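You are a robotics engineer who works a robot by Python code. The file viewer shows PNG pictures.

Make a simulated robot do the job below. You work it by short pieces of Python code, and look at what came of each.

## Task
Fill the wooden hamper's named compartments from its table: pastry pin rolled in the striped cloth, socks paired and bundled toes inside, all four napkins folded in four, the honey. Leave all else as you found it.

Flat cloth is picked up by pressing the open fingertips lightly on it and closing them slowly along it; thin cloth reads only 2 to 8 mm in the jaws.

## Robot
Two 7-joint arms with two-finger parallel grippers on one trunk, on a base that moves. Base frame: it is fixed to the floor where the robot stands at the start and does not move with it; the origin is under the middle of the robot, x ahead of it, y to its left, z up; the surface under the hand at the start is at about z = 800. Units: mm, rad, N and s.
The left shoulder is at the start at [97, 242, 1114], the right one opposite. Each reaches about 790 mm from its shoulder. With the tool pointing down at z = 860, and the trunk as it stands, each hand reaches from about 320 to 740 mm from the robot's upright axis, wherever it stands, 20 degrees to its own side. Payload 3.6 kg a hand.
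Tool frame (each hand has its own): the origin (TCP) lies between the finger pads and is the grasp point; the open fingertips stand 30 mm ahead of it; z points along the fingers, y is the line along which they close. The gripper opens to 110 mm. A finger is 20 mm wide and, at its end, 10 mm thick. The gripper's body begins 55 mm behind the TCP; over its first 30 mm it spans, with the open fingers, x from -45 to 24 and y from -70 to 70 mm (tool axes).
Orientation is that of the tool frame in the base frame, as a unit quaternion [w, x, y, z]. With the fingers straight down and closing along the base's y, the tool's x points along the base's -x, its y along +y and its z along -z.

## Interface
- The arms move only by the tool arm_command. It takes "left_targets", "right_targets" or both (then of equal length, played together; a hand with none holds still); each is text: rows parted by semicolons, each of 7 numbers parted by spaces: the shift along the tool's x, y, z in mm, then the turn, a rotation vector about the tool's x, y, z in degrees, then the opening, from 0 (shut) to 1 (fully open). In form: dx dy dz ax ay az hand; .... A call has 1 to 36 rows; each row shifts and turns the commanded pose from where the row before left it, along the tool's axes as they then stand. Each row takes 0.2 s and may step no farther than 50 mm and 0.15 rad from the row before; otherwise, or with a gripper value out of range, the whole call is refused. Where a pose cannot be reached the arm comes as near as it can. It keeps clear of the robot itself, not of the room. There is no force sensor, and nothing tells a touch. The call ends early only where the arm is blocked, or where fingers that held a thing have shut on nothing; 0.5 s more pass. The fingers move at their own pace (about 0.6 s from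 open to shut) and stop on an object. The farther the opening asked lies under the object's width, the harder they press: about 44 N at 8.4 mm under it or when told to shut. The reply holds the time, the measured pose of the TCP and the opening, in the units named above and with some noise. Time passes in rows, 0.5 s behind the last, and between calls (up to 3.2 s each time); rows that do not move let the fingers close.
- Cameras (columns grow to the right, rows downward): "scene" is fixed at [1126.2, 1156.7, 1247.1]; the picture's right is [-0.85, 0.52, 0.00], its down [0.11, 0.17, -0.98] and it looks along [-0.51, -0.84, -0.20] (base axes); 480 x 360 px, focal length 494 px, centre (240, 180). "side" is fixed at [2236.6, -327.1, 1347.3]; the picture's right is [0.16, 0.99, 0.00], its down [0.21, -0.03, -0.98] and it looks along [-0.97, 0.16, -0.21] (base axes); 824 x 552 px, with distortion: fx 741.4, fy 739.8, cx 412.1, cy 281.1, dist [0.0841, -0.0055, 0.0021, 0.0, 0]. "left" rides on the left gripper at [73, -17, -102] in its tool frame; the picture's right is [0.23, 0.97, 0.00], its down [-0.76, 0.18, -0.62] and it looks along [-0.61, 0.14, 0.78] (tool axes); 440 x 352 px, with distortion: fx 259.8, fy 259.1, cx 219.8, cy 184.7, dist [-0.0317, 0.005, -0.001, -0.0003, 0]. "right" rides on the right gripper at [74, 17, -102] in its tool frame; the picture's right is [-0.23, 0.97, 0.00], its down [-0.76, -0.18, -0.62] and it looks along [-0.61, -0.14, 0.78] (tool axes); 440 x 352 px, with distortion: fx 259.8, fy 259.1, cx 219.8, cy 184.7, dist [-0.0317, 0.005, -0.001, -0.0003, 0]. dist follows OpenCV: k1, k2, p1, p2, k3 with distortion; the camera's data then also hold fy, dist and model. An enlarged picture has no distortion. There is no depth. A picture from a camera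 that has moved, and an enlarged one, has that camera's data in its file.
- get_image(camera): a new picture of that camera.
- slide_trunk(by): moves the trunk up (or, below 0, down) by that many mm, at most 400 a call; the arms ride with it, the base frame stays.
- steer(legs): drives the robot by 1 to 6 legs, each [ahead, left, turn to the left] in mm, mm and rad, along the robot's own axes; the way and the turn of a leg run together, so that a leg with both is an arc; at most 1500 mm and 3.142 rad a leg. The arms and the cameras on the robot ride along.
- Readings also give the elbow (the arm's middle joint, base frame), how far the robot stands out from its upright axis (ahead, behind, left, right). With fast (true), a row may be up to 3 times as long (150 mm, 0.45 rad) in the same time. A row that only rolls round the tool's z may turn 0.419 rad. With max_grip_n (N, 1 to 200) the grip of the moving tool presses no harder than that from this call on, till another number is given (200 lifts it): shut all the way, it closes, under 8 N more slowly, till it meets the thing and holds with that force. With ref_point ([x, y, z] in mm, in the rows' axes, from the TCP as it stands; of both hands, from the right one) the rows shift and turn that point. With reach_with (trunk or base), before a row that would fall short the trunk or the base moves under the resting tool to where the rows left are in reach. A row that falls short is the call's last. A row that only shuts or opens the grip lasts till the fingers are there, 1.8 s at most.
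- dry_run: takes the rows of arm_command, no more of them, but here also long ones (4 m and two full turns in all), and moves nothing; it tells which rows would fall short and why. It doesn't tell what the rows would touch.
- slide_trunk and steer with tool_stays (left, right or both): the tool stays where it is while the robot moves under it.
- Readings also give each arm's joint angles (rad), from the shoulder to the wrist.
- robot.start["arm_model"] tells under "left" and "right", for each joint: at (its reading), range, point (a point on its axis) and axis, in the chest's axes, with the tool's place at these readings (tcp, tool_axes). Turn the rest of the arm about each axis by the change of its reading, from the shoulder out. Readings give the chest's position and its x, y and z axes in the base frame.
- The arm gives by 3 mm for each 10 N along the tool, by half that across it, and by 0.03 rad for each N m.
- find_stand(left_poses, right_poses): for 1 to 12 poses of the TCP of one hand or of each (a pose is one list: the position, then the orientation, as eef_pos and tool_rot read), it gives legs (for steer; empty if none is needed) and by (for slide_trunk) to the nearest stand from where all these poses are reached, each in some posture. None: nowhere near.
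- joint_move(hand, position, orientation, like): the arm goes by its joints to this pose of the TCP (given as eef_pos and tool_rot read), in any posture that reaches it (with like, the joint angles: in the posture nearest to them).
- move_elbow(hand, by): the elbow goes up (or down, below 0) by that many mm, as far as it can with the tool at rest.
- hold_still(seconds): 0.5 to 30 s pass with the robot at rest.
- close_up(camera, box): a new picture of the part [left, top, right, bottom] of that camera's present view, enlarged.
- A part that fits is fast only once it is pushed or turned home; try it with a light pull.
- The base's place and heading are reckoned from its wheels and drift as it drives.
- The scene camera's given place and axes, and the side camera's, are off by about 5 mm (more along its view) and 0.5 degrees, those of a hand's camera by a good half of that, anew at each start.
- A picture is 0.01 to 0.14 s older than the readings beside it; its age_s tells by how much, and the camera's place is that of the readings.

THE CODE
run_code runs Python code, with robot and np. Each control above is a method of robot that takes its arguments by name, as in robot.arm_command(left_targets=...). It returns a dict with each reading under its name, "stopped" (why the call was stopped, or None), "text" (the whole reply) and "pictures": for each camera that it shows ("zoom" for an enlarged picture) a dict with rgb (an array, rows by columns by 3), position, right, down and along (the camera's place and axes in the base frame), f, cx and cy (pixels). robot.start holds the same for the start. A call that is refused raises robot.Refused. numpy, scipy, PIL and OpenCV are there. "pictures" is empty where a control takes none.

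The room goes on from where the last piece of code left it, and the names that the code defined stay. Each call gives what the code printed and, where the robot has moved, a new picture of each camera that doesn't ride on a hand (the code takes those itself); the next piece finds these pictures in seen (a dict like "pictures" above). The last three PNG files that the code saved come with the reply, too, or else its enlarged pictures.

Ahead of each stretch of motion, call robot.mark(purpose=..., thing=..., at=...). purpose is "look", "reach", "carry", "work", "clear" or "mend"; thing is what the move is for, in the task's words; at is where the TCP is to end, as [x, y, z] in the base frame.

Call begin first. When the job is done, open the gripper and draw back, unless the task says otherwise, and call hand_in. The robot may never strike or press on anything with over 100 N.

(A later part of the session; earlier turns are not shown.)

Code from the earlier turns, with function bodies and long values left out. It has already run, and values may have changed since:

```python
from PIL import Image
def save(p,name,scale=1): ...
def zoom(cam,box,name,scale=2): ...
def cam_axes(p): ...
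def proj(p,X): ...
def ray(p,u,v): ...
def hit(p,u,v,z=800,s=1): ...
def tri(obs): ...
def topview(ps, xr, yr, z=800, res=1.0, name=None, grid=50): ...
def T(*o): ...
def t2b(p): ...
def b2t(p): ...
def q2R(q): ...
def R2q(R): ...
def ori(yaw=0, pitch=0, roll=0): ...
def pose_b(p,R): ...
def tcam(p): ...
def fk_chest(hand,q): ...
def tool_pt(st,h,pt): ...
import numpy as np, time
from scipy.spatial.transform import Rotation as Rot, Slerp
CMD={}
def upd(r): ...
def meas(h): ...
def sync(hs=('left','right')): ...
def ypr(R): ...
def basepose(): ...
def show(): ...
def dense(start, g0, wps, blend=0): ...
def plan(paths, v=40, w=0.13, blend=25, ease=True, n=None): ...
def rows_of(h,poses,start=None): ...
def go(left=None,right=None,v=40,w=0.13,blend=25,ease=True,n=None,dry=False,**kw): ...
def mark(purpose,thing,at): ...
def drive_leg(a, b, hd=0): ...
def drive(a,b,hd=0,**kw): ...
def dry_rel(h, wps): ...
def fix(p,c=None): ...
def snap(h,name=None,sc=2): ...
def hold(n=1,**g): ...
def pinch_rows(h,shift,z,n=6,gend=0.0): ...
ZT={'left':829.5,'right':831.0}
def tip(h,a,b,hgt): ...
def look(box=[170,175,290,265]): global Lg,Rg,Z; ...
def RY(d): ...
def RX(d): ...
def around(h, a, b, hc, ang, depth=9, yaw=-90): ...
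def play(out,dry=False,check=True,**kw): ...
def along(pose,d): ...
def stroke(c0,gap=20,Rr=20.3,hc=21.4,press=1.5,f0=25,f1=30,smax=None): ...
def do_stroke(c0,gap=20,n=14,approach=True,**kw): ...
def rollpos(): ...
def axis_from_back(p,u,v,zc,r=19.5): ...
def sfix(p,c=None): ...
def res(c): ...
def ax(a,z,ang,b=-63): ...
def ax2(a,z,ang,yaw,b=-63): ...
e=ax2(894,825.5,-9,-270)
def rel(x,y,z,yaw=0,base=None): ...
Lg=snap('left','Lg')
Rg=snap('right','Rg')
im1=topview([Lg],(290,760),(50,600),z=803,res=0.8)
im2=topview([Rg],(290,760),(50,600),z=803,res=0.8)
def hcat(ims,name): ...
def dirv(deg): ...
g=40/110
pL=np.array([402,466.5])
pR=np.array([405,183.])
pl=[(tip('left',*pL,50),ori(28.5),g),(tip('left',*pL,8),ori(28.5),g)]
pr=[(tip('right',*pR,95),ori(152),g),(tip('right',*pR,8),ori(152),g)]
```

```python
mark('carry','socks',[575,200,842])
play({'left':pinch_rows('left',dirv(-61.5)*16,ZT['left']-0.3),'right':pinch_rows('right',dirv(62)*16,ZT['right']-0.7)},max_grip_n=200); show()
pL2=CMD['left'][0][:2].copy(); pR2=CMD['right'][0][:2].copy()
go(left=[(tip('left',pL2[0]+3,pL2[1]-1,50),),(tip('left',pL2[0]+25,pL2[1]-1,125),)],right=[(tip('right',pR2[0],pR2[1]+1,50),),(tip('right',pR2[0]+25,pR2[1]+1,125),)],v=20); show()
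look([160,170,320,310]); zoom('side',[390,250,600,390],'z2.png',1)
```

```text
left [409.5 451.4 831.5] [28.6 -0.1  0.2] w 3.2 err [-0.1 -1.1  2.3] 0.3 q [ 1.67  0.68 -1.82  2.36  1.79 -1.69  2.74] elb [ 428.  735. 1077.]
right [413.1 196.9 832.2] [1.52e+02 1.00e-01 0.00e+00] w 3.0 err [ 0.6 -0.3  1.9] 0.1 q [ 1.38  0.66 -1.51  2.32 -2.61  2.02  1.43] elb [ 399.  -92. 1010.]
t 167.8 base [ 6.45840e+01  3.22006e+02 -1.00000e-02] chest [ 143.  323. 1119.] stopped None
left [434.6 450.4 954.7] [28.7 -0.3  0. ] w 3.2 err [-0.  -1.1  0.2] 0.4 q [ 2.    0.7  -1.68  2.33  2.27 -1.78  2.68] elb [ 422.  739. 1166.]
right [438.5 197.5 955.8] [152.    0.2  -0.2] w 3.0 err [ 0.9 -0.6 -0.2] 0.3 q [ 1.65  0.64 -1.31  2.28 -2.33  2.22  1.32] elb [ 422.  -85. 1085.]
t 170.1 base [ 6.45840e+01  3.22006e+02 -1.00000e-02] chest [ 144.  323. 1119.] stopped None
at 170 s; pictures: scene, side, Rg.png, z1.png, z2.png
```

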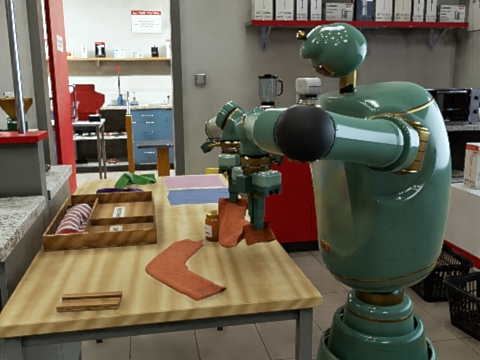

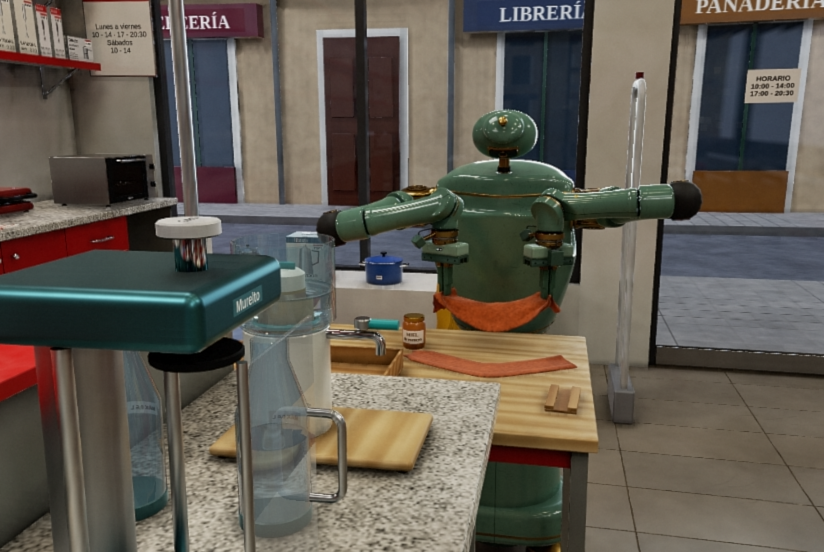

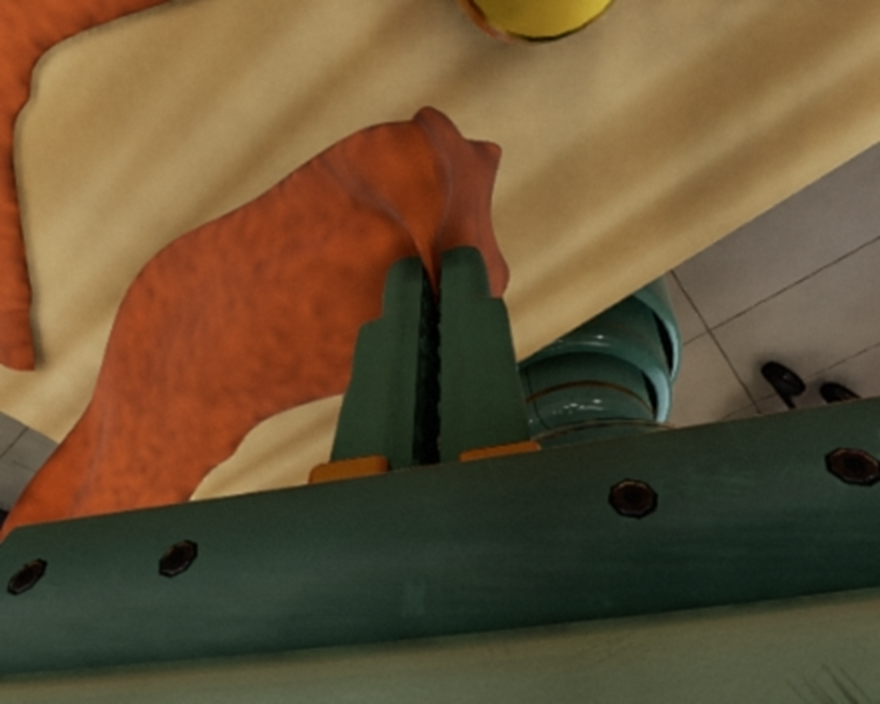

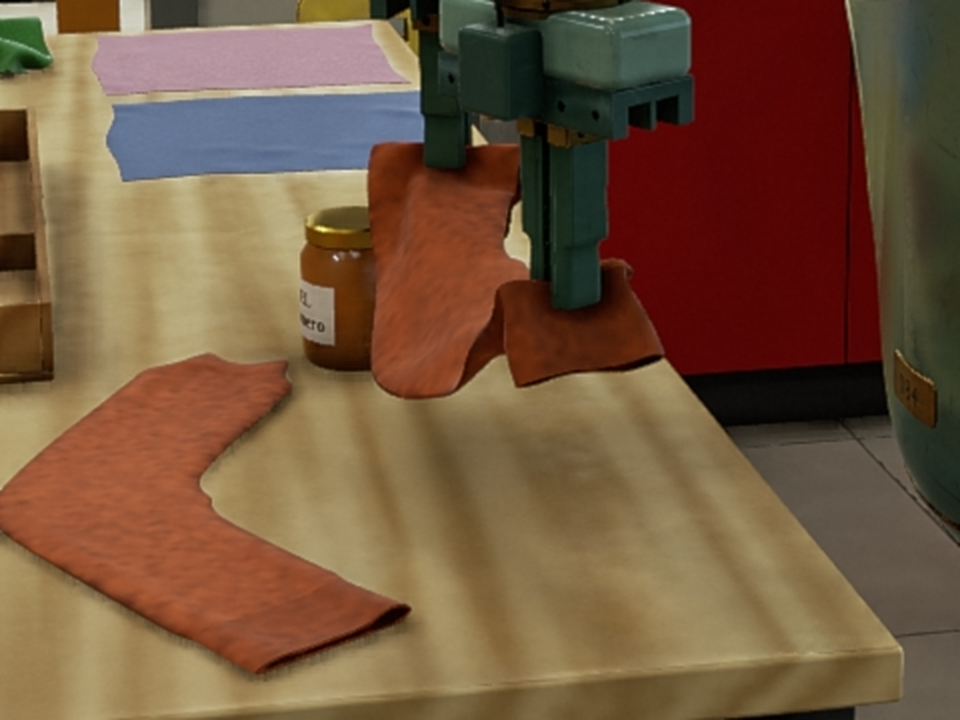

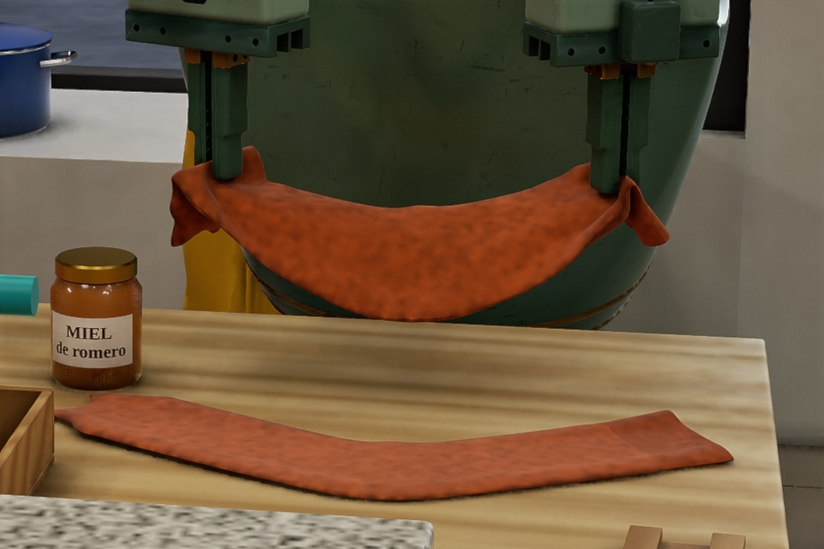

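```python
def two(seq,hs=('left','right')): return {h:[w[i] for w in seq] for i,h in enumerate(hs)}
eL=pL2+[164,-1]; eR=pR2+[165,-1]
seq=[((tip('left',eL[0]+da,eL[1]+db,z),),(tip('right',eR[0]+da,eR[1]-db,z),)) for da,db,z in ((-30,0,130),(34,2,105),(34,6,78),(22,9,48),(8,4,22),(0,0,10))]
go(**two(seq),v=22,blend=12); show()
look([130,190,270,310]); zoom('side',[390,290,600,410],'z2.png',1)
```

```text
left [573.7 450.4 839.5] [28.6 -0.1  0.1] w 3.2 err [ 0.  -1.1 -0. ] 0.2 q [ 1.67  0.57 -1.68  1.75  1.96 -1.7   2.22] elb [ 445.  705. 1077.]
right [578.9 195.8 840.9] [152.   -0.2  -0.3] w 3.0 err [ 1.4 -0.3 -0.1] 0.4 q [ 1.5   0.52 -1.45  1.7  -2.44  1.92  1.01] elb [ 431.  -55. 1036.]
t 173.7 base [ 6.45840e+01  3.22006e+02 -1.00000e-02] chest [ 144.  323. 1118.] stopped None
at 174 s; pictures: scene, side, Rg.png, z1.png, z2.png
```

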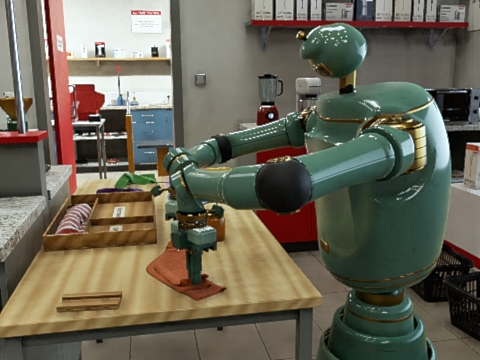

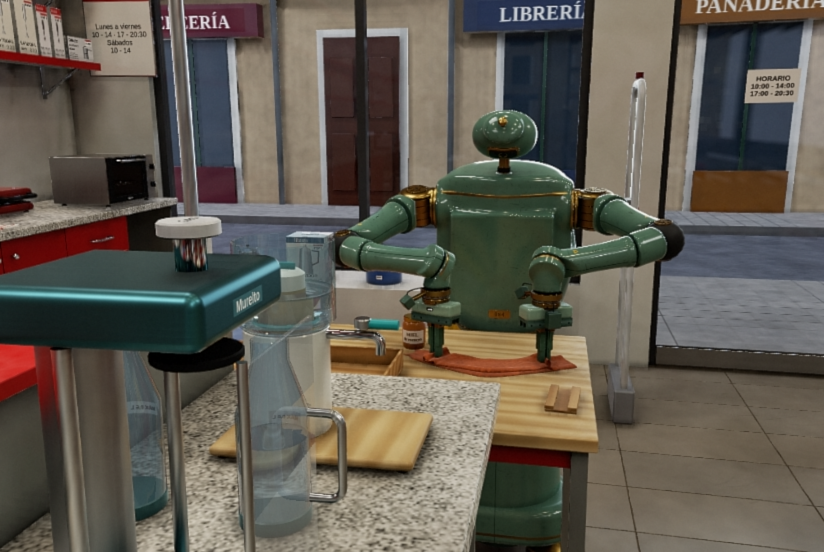

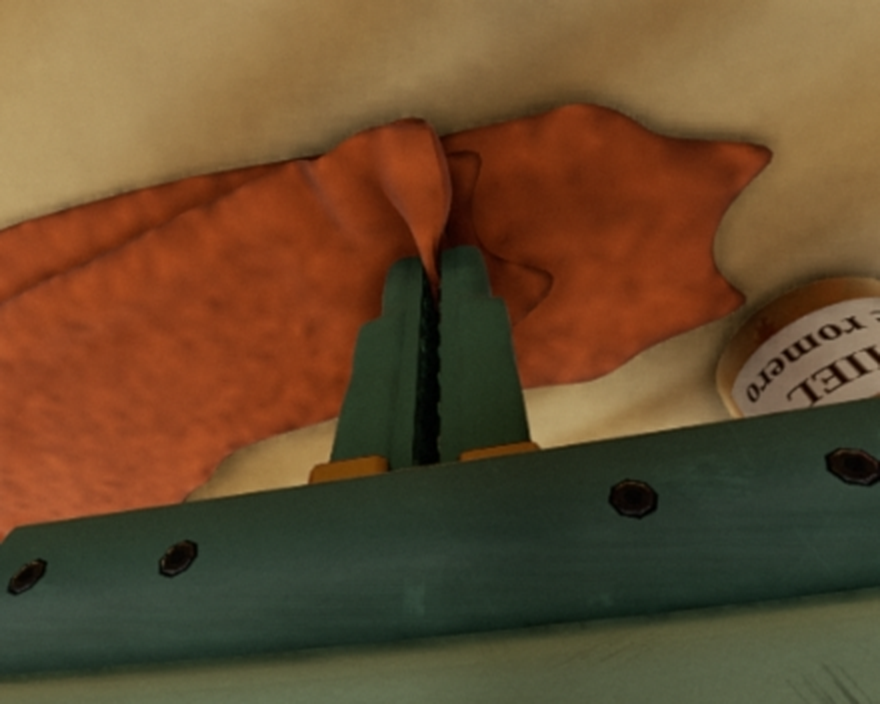

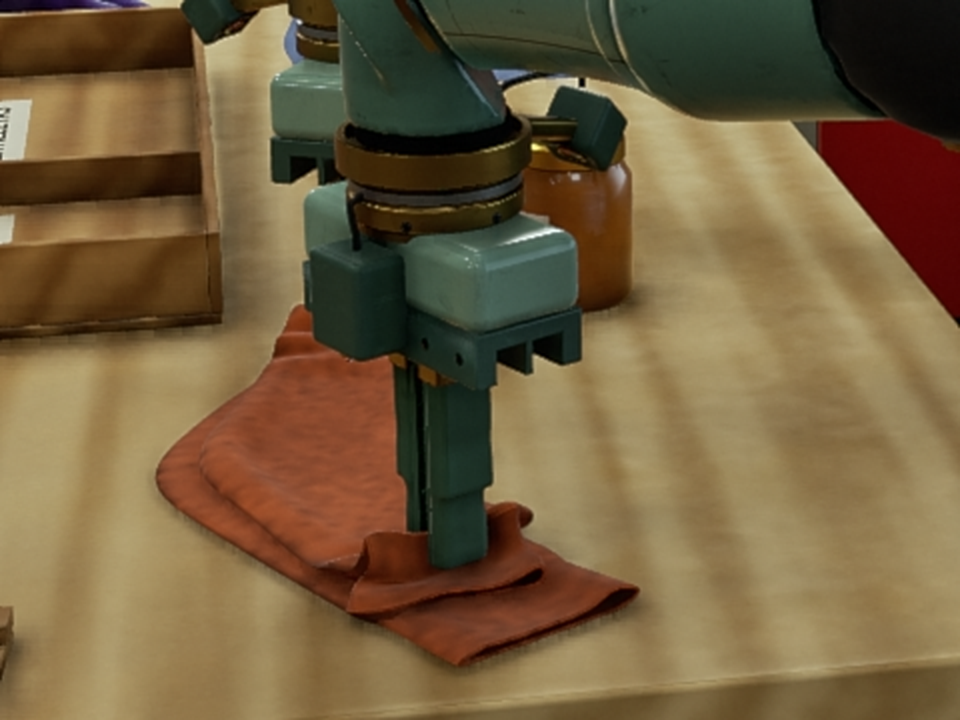

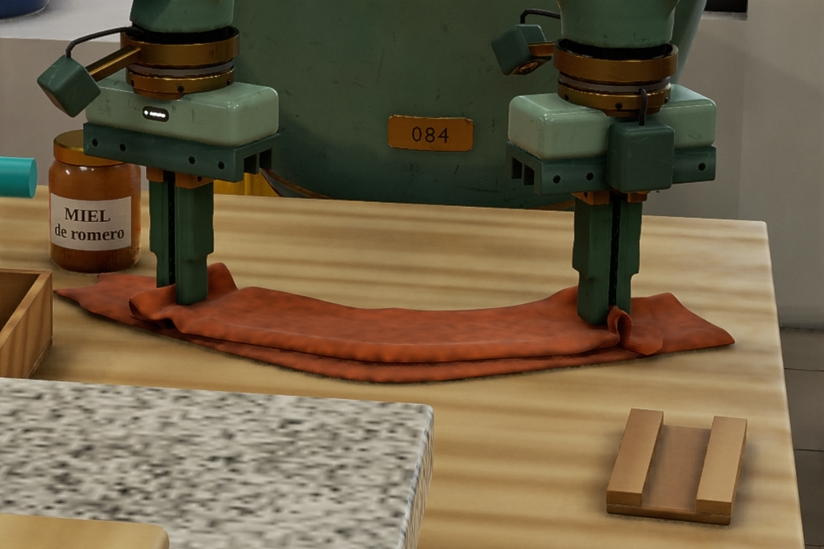

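```python
mark('clear','socks',[570,180,890])
g=44/110
oL=eL-dirv(-61.5)*20; oR=eR-dirv(62)*20
go(left=[(tip('left',*oL,9),None,g)],right=[(tip('right',*oR,9),None,g)],n=5,ease=False)
go(left=[(tip('left',*oL,40),None,g),(tip('left',oL[0]-45,oL[1]-10,120),ori(-5),g)],right=[(tip('right',*oR,40),None,g),(tip('right',oR[0]-3,oR[1]-5,80),None,g)],v=30); show()
look([130,200,260,310]); zoom('side',[390,290,600,410],'z2.png',1)
im1=topview([Lg],(440,760),(50,600),z=806,res=0.8); im2=topview([Rg],(440,760),(50,600),z=806,res=0.8); hcat([im1,im2],'t.png')
```

```text
left [519.4 457.8 948.7] [-4.8  0.1  0. ] w 44.3 err [ 0.3 -1.2 -0.8] 0.3 q [ 1.87  0.68 -1.58  2.02  2.26 -1.93  1.9 ] elb [ 430.  734. 1134.]
right [565.5 173.  910.5] [151.9   0.   -0.4] w 44.0 err [ 0.4 -0.4 -0.5] 0.4 q [ 1.63  0.62 -1.41  1.82 -2.36  2.04  0.97] elb [ 425.  -80. 1077.]
t 177.3 base [ 6.45840e+01  3.22006e+02 -1.00000e-02] chest [ 144.  323. 1118.] stopped None
at 177 s; pictures: scene, side, z1.png, z2.png, t.png
```

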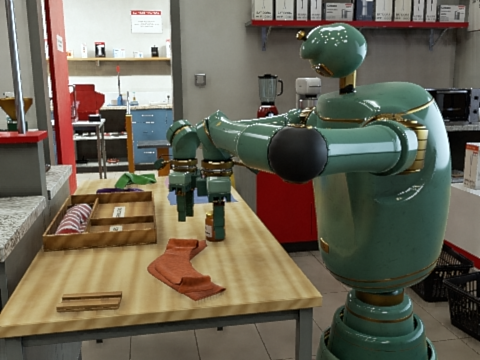

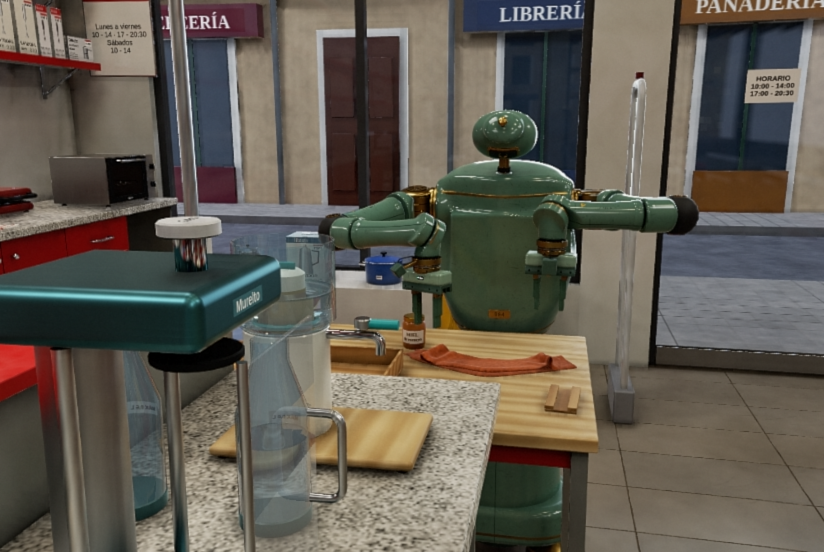

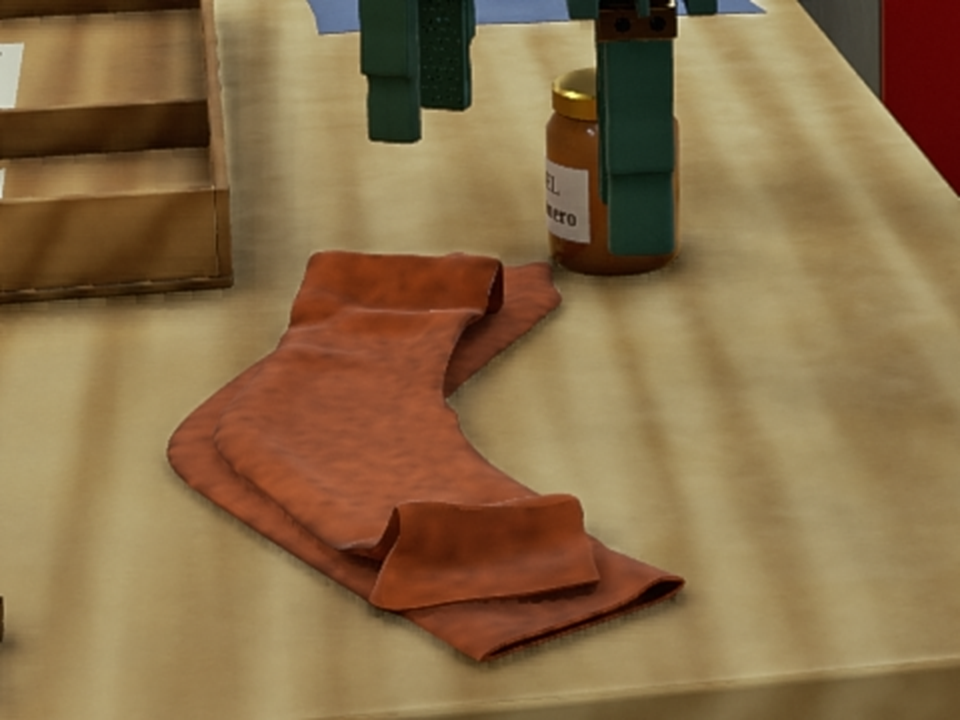

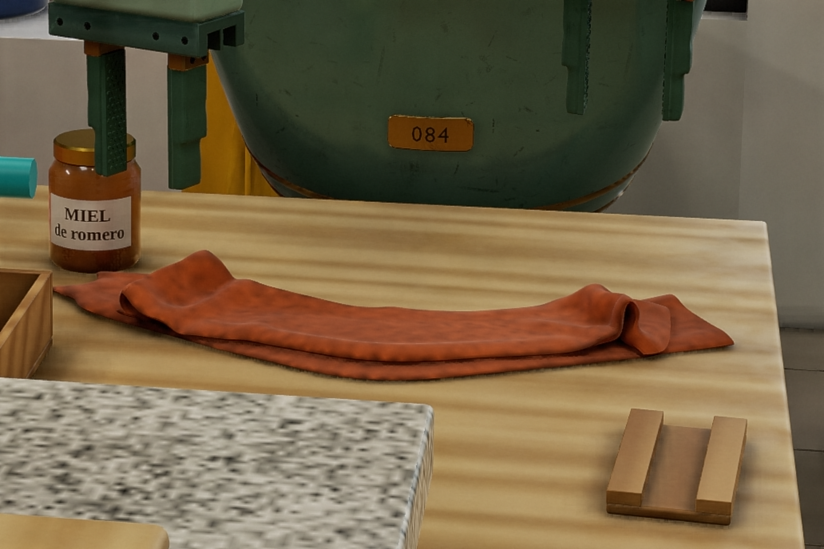

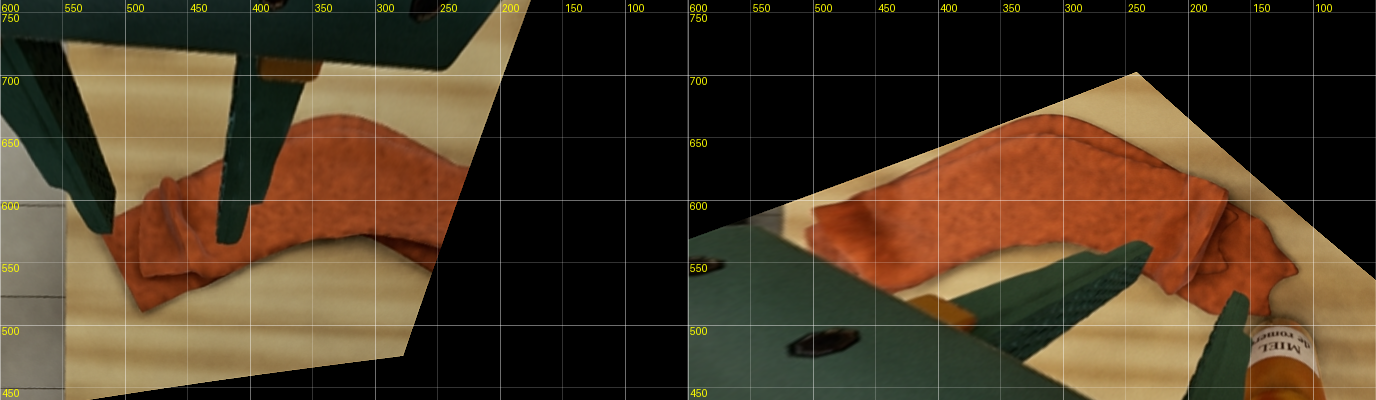

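```python
topview([Rg],(480,680),(80,300),z=805,res=0.3,name='t.png',grid=20)
u1=dirv(66); p0=np.array([560,147.]); g=56/110
mark('reach','socks',[560,147,832])
go(right=[(tip('right',*p0,45),ori(156),g),(tip('right',*p0,10),ori(156),g),(tip('right',*p0,0),ori(156),g)],v=20); show()
Rg=snap('right','Rg')
```

```text
left [518.7 458.3 949.4] [-4.9 -0.   0. ] w 44.3 err [-0.4 -0.7 -0.1] 0.1 q [ 1.87  0.68 -1.58  2.02  2.27 -1.93  1.9 ] elb [ 430.  734. 1134.]
right [560.9 147.  835.5] [155.8  -0.2  -0.7] w 55.9 err [0.9 0.  4.5] 0.8 q [ 1.48  0.69 -1.45  1.82 -2.42  1.87  0.93] elb [ 404.  -99. 1038.]
t 179.0 base [ 6.44900e+01  3.21972e+02 -1.10000e-02] chest [ 143.  323. 1118.] stopped None
at 179 s; pictures: scene, side, t.png, Rg.png
```

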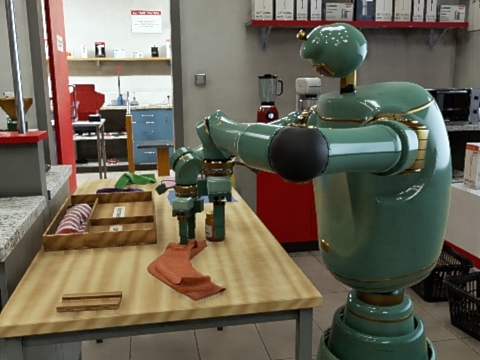

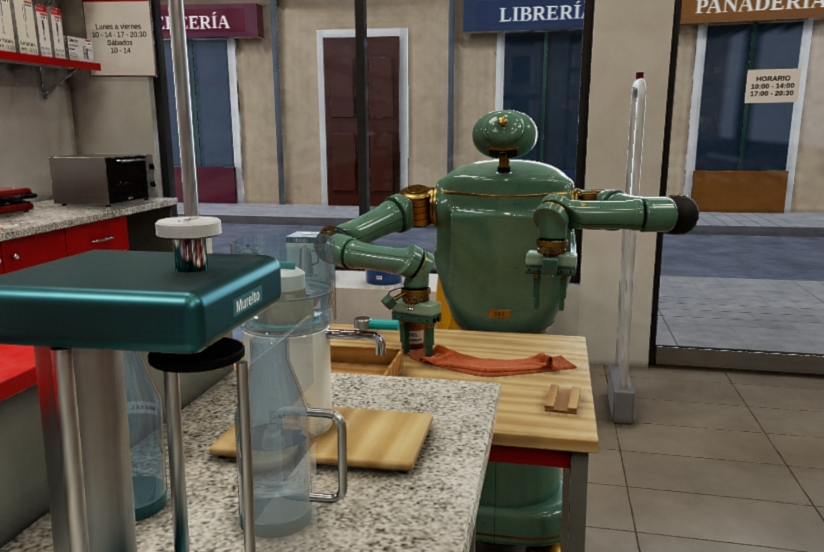

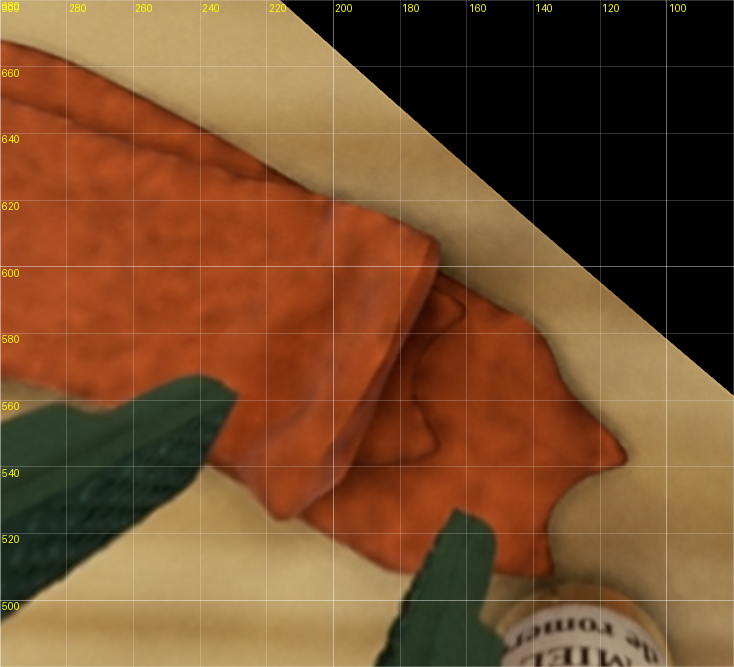

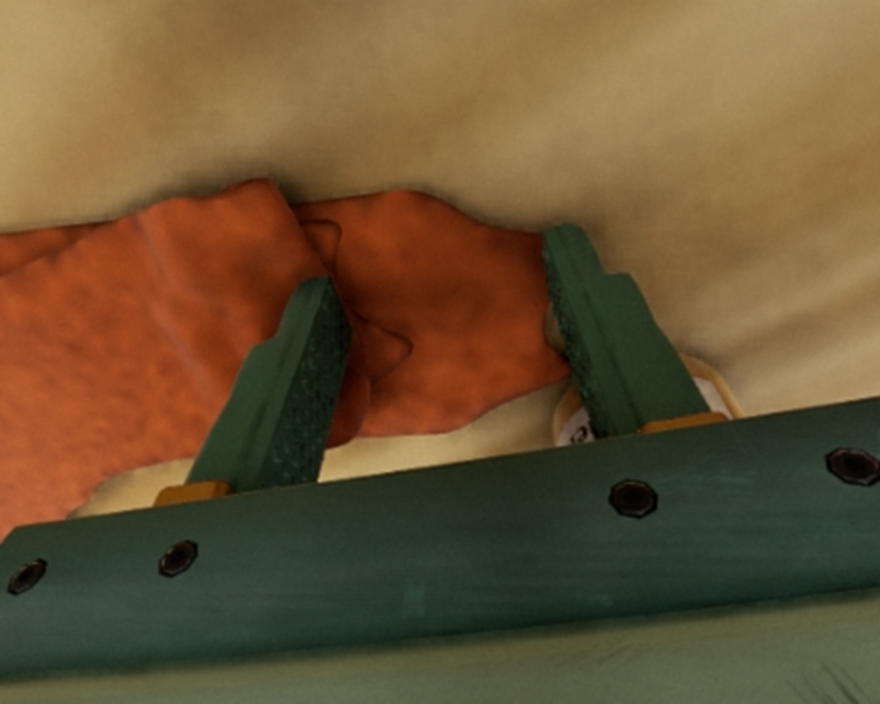

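```python
def RU(u,deg): return Rot.from_rotvec(np.radians(deg)*np.cross([0,0,1],[u[0],u[1],0]))
def tp(h,xy,hgt,R):
    # pose with the middle of the fingertips at xy, height hgt over the table
    return np.array([xy[0],xy[1],ZT[h]-30+hgt])-R.apply([0,0,30]),R
mark('work','socks',[615,285,850])
R1=RU(u1,-4)*ori(156); rows=[tp('right',p0,0.3,R1)+(g,)]*2
n=8
for i in range(1,n+1):
    f=i/n; rows.append(tp('right',p0+u1*25*f,0.3+1.0*f,RU(u1,-4)*ori(156))+(g*(1-f),))
rows.append(rows[-1])
play({'right':rows}); show()
Rg=snap('right','Rg'); zoom('side',[390,290,510,390],'z2.png',1)
```

```text
left [518.8 458.1 949.2] [-5. -0.  0.] w 44.3 err [-0.3 -0.9 -0.3] 0.0 q [ 1.87  0.68 -1.58  2.02  2.27 -1.93  1.9 ] elb [ 430.  734. 1134.]
right [569.5 166.5 833.9] [ 1.557e+02 -1.000e-01 -4.400e+00] w 3.8 err [ 0.2 -1.4  1.7] 0.5 q [ 1.45  0.66 -1.41  1.8  -2.41  1.81  0.96] elb [ 407.  -91. 1030.]
t 181.3 base [ 6.45840e+01  3.22006e+02 -1.10000e-02] chest [ 144.  323. 1118.] stopped None
at 181 s; pictures: scene, side, Rg.png, z2.png
```

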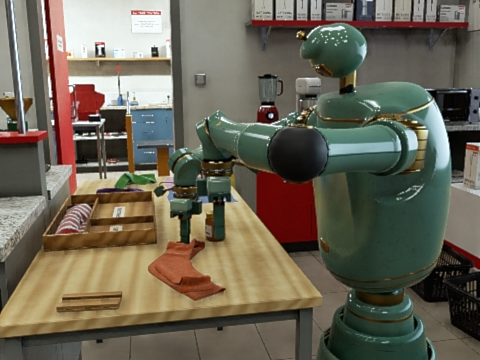

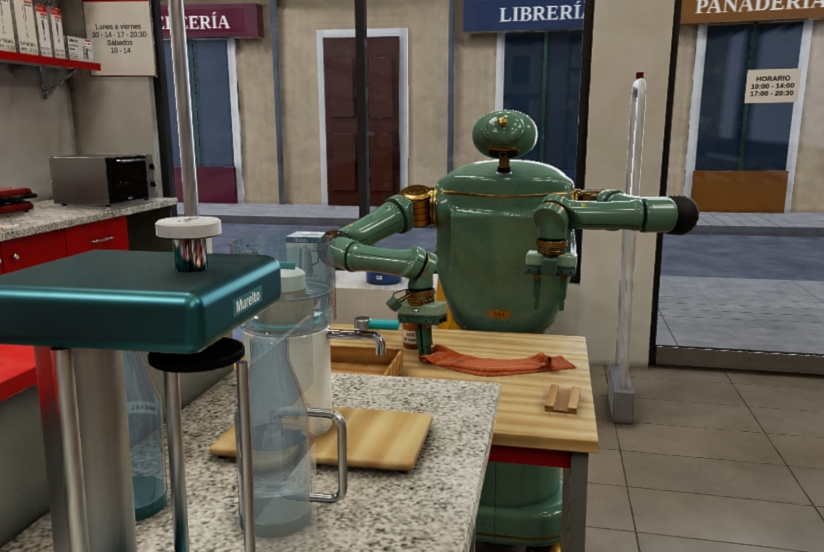

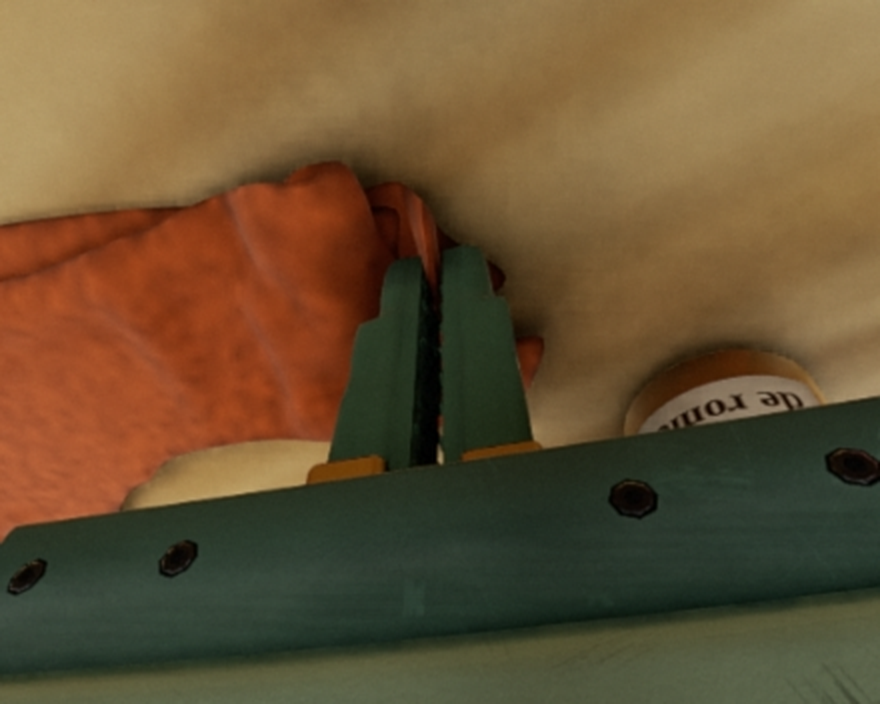

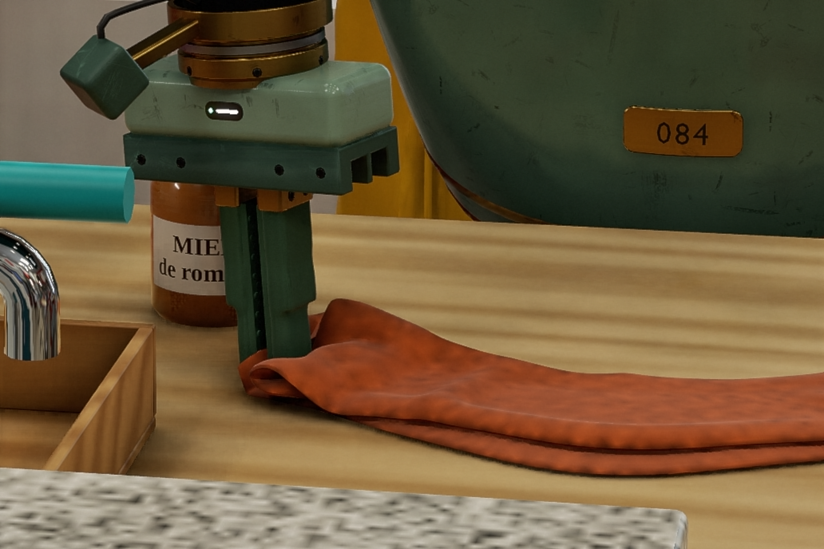

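```python
def fold_path(h,p_start,u,D,H,hend,tilt,yaw0,yaw1=None,t0=0,n=6,h0=0):
    wp=[]; yaw1=yaw0 if yaw1 is None else yaw1
    for i in range(1,n+1):
        f=i/n; th=np.pi*f; s=D*(1-np.cos(th))/2; z=H*np.sin(th)+hend*f+h0*(1-f)
        wp.append(tp(h,np.array(p_start)+u*s,z,RU(u,t0+(tilt-t0)*f)*ori(yaw0+(yaw1-yaw0)*f)))
    return wp
pf=p0+u1*24; u=dirv(69)
wp=fold_path('right',pf,u,122,52,20,40,156,160,t0=-4)
go(right=wp,v=20,w=0.12,blend=10); show()
look([130,190,260,310]); zoom('side',[400,290,540,400],'z2.png',1)
```

```text
Traceback (most recent call last):
  File "code71", line 10, in <module>
    go(right=wp,v=20,w=0.12,blend=10); show()
    ~~^^^^^^^^^^^^^^^^^^^^^^^^^^^^^^^
RuntimeError: not moved: right hand would fall short: row 11, 12 (row 11: joint 2, 5 at its end (1 is at the shoulder); short by 8.0 mm and 0.035 rad; the last pose is in reach with the trunk moved by -150.0 mm; )
at 181 s; pictures: scene, side
```

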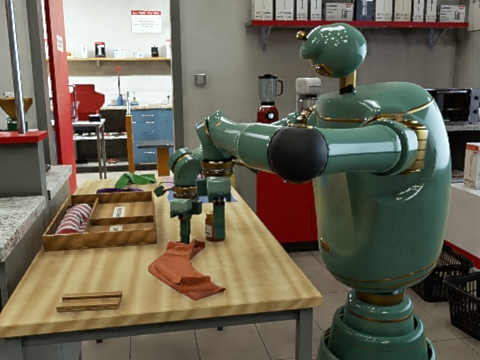

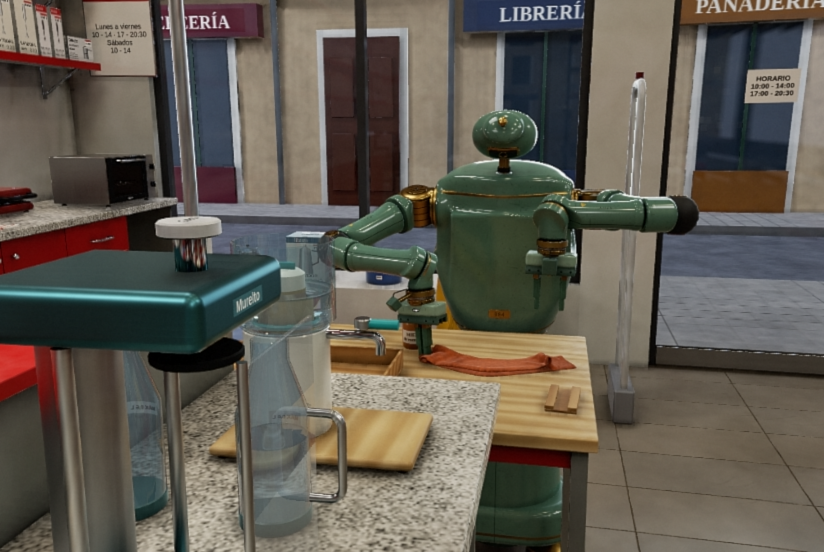

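```python
wp=fold_path('right',pf,u,125,52,20,28,156,160,t0=-4)
go(right=wp,v=20,w=0.12,blend=10); show()
look([130,190,260,310]); zoom('side',[400,290,540,400],'z2.png',1)
```

```text
left [519.2 458.3 948.9] [-4.9 -0.   0. ] w 44.3 err [ 0.1 -0.8 -0.6] 0.1 q [ 1.87  0.68 -1.58  2.02  2.27 -1.93  1.9 ] elb [ 430.  734. 1134.]
right [619.9 298.5 846.6] [159.8   0.3  27.7] w 3.5 err [ 0.3 -0.2 -0.9] 0.4 q [ 1.7  -0.24 -1.88  0.69 -2.34  2.24  0.46] elb [ 455.  178. 1081.]
t 184.6 base [ 6.45840e+01  3.22006e+02 -1.00000e-02] chest [ 144.  323. 1118.] stopped None
at 185 s; pictures: scene, side, Rg.png, z1.png, z2.png
```

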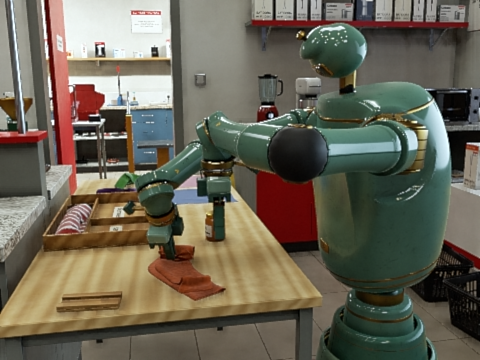

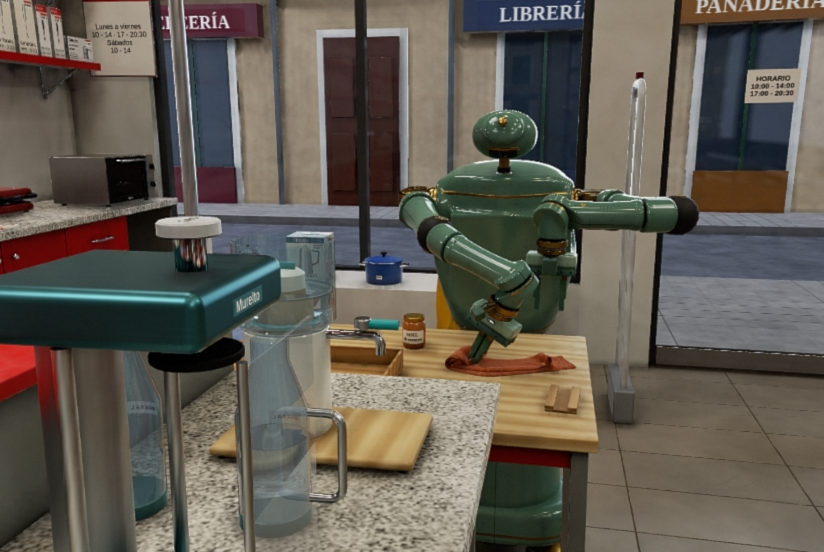

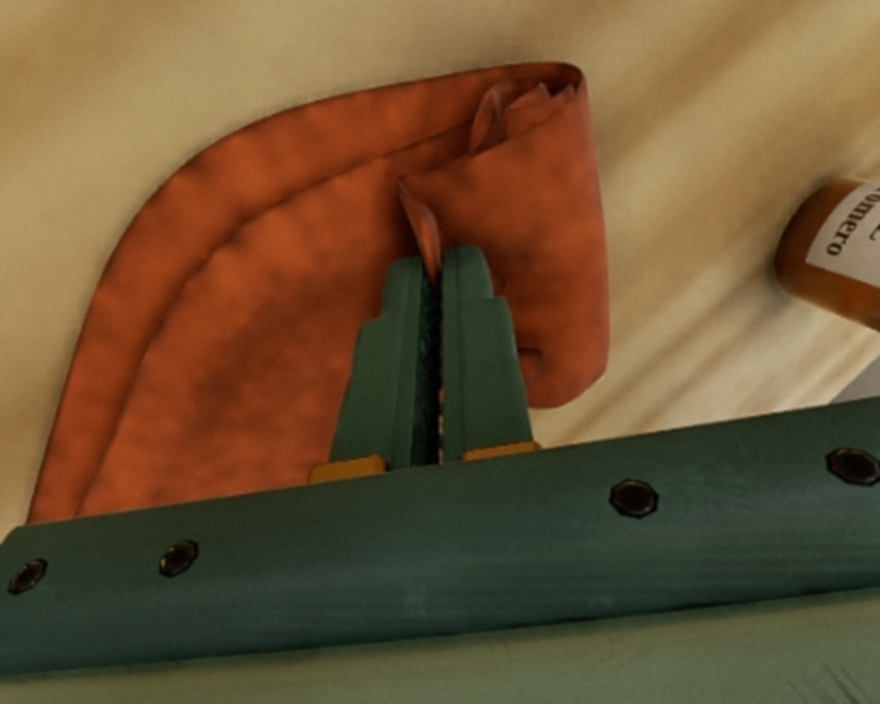

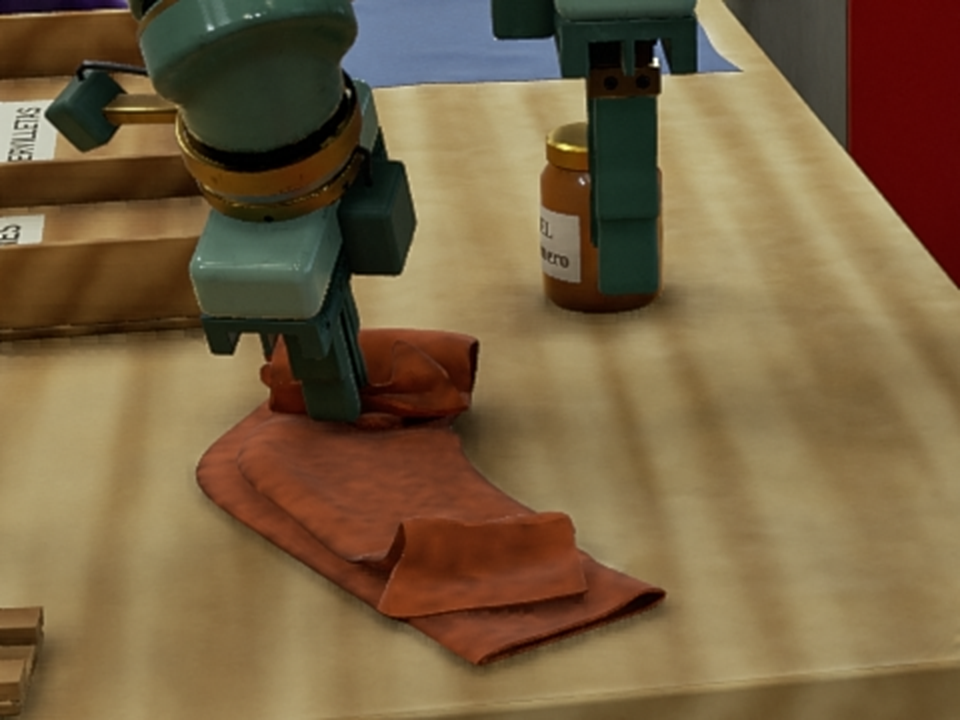

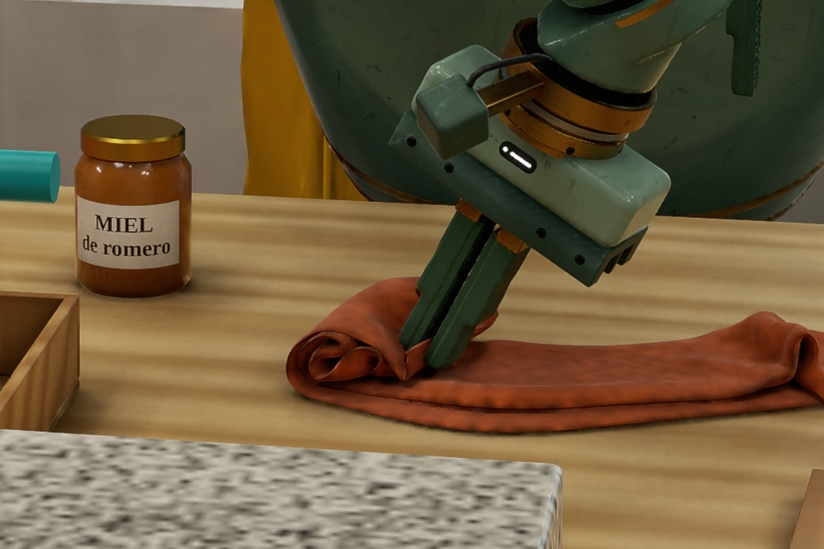

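```python
pe=pf+u*125; R2=RU(u,26)*ori(160)
play({'right':[tp('right',pe,14,R2)+(0,),tp('right',pe+u*2,13,R2)+(0.08,),tp('right',pe+u*6,15,R2)+(0.17,)]})
g=56/110
go(right=[along(CMD['right'],[0,0,-30])+(0.2,),tp('right',pf+u*75,75,RU(u,5)*ori(160))+(0.4,),tp('right',pf+u*62,68,ori(160))+(g,)],v=28,blend=12); show()
look([130,200,250,300]); zoom('side',[400,290,540,400],'z2.png',1); topview([Rg],(500,720),(150,450),z=815,res=0.35,name='t.png',grid=20)
```

```text
left [519.2 458.4 949. ] [-4.9 -0.   0. ] w 44.3 err [ 0.1 -0.7 -0.5] 0.1 q [ 1.87  0.68 -1.58  2.02  2.27 -1.93  1.9 ] elb [ 430.  734. 1134.]
right [591.9 225.8 898. ] [160.1  -0.   -0.3] w 56.4 err [-0. -1. -1.] 0.3 q [ 1.64  0.43 -1.45  1.62 -2.36  2.    0.85] elb [ 450.  -27. 1074.]
t 187.7 base [ 6.45840e+01  3.22006e+02 -1.00000e-02] chest [ 144.  323. 1118.] stopped None
at 188 s; pictures: scene, side, z1.png, z2.png, t.png
```

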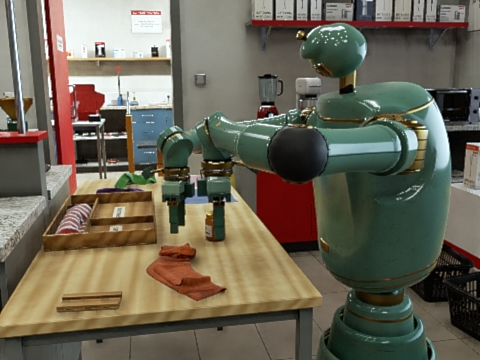

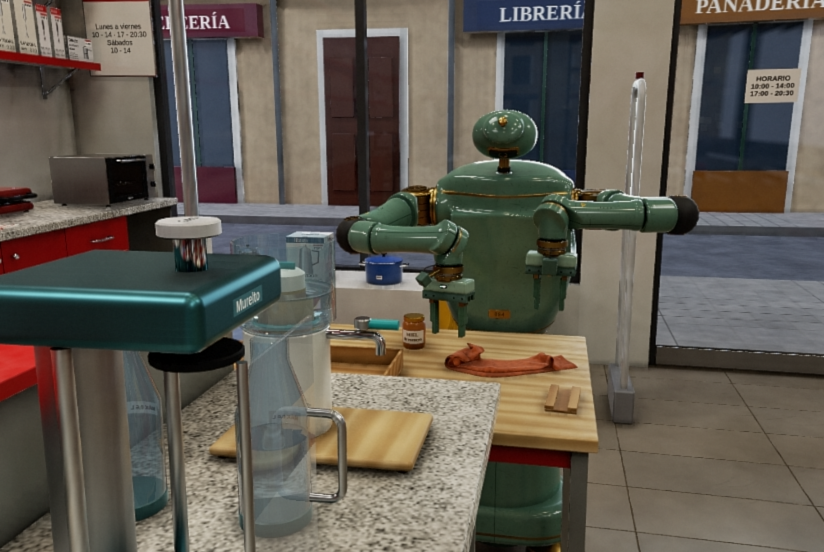

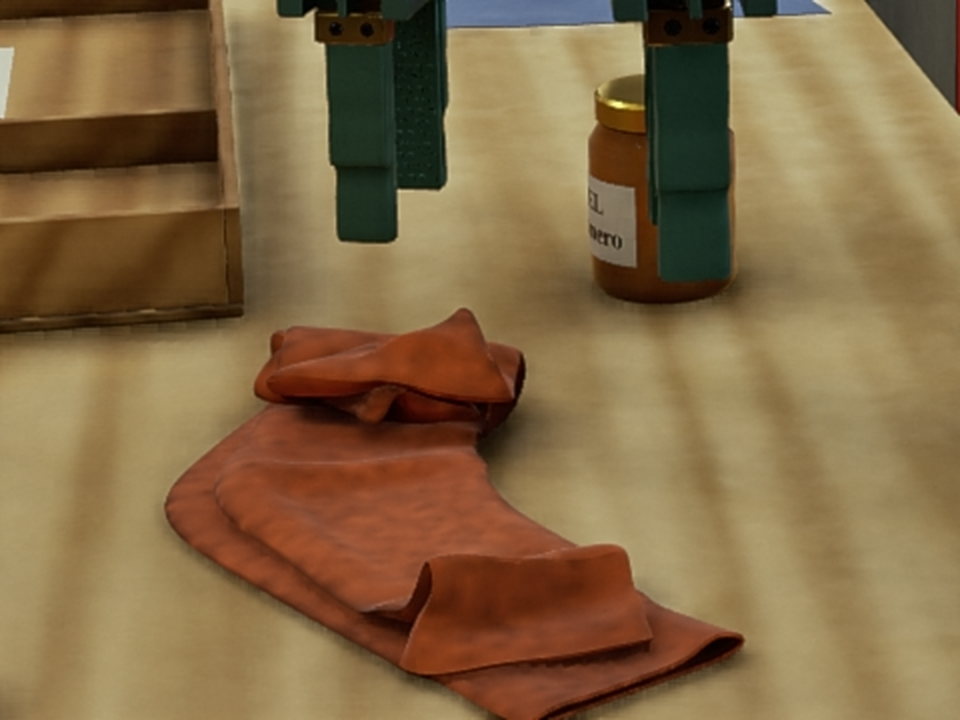

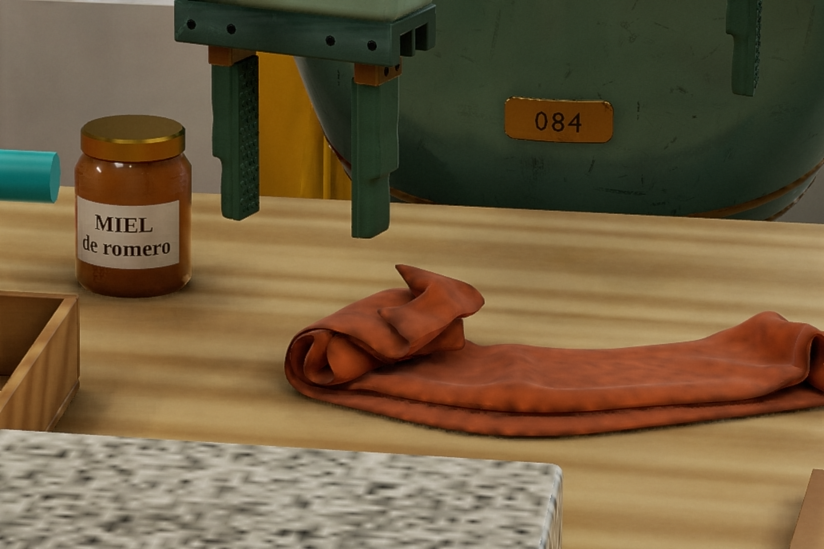

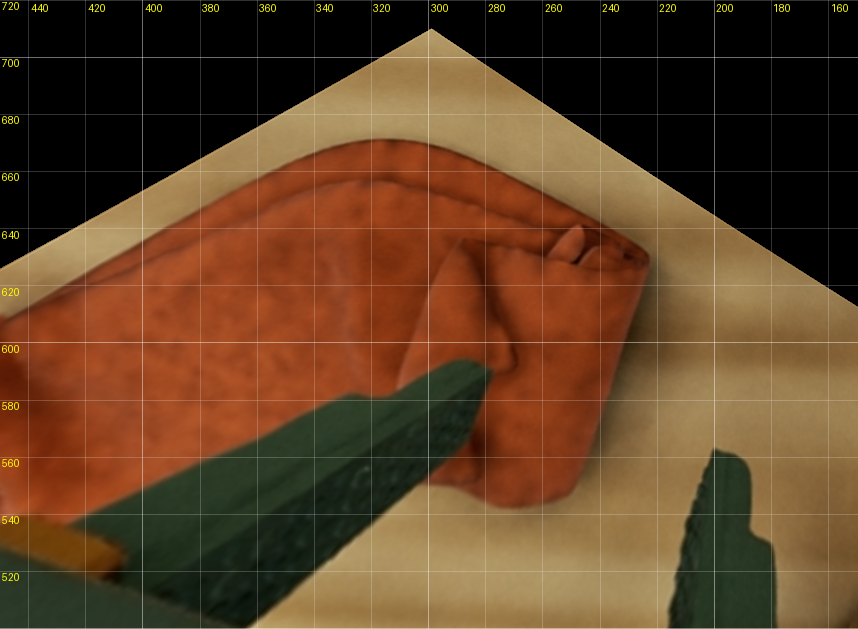

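```python
u=dirv(72); f0=np.array([592,238.]); g=50/110; p0=f0+u*15
mark('reach','socks',[p0[0],p0[1],833])
pl=[(tip('left',570,340,95),ori(-15),g),(tip('left',*p0,55),ori(-18),g),(tip('left',*p0,25),ori(-18),g),(tip('left',*p0,5),ori(-18),g)]
pr=[(tip('right',590,110,125),ori(165),0.6),(tip('right',590,30,150),ori(170),0.8),(tip('right',590,10,155),ori(175),0.9),(tip('right',590,5,155),ori(178),1.0)]
go(left=pl,right=pr,v=32,blend=15); show()
Lg=snap('left','Lg'); zoom('side',[400,290,540,400],'z2.png',1)
```

```text
left [596.4 250.1 839. ] [-18.1   0.2   0.3] w 50.2 err [-0.2 -2.1  4.5] 0.4 q [ 1.59 -0.07 -1.57  1.13  1.95 -1.81  1.47] elb [ 469.  508. 1055.]
right [589.7   4.5 985.2] [177.8   0.2  -0.2] w 109.9 err [-0.3 -0.5 -0.8] 0.3 q [ 1.9   0.96 -1.54  1.69 -2.19  2.08  0.05] elb [ 356. -162. 1139.]
t 190.8 base [ 6.45840e+01  3.22006e+02 -1.00000e-02] chest [ 143.  323. 1119.] stopped None
at 191 s; pictures: scene, side, Lg.png, z2.png
```

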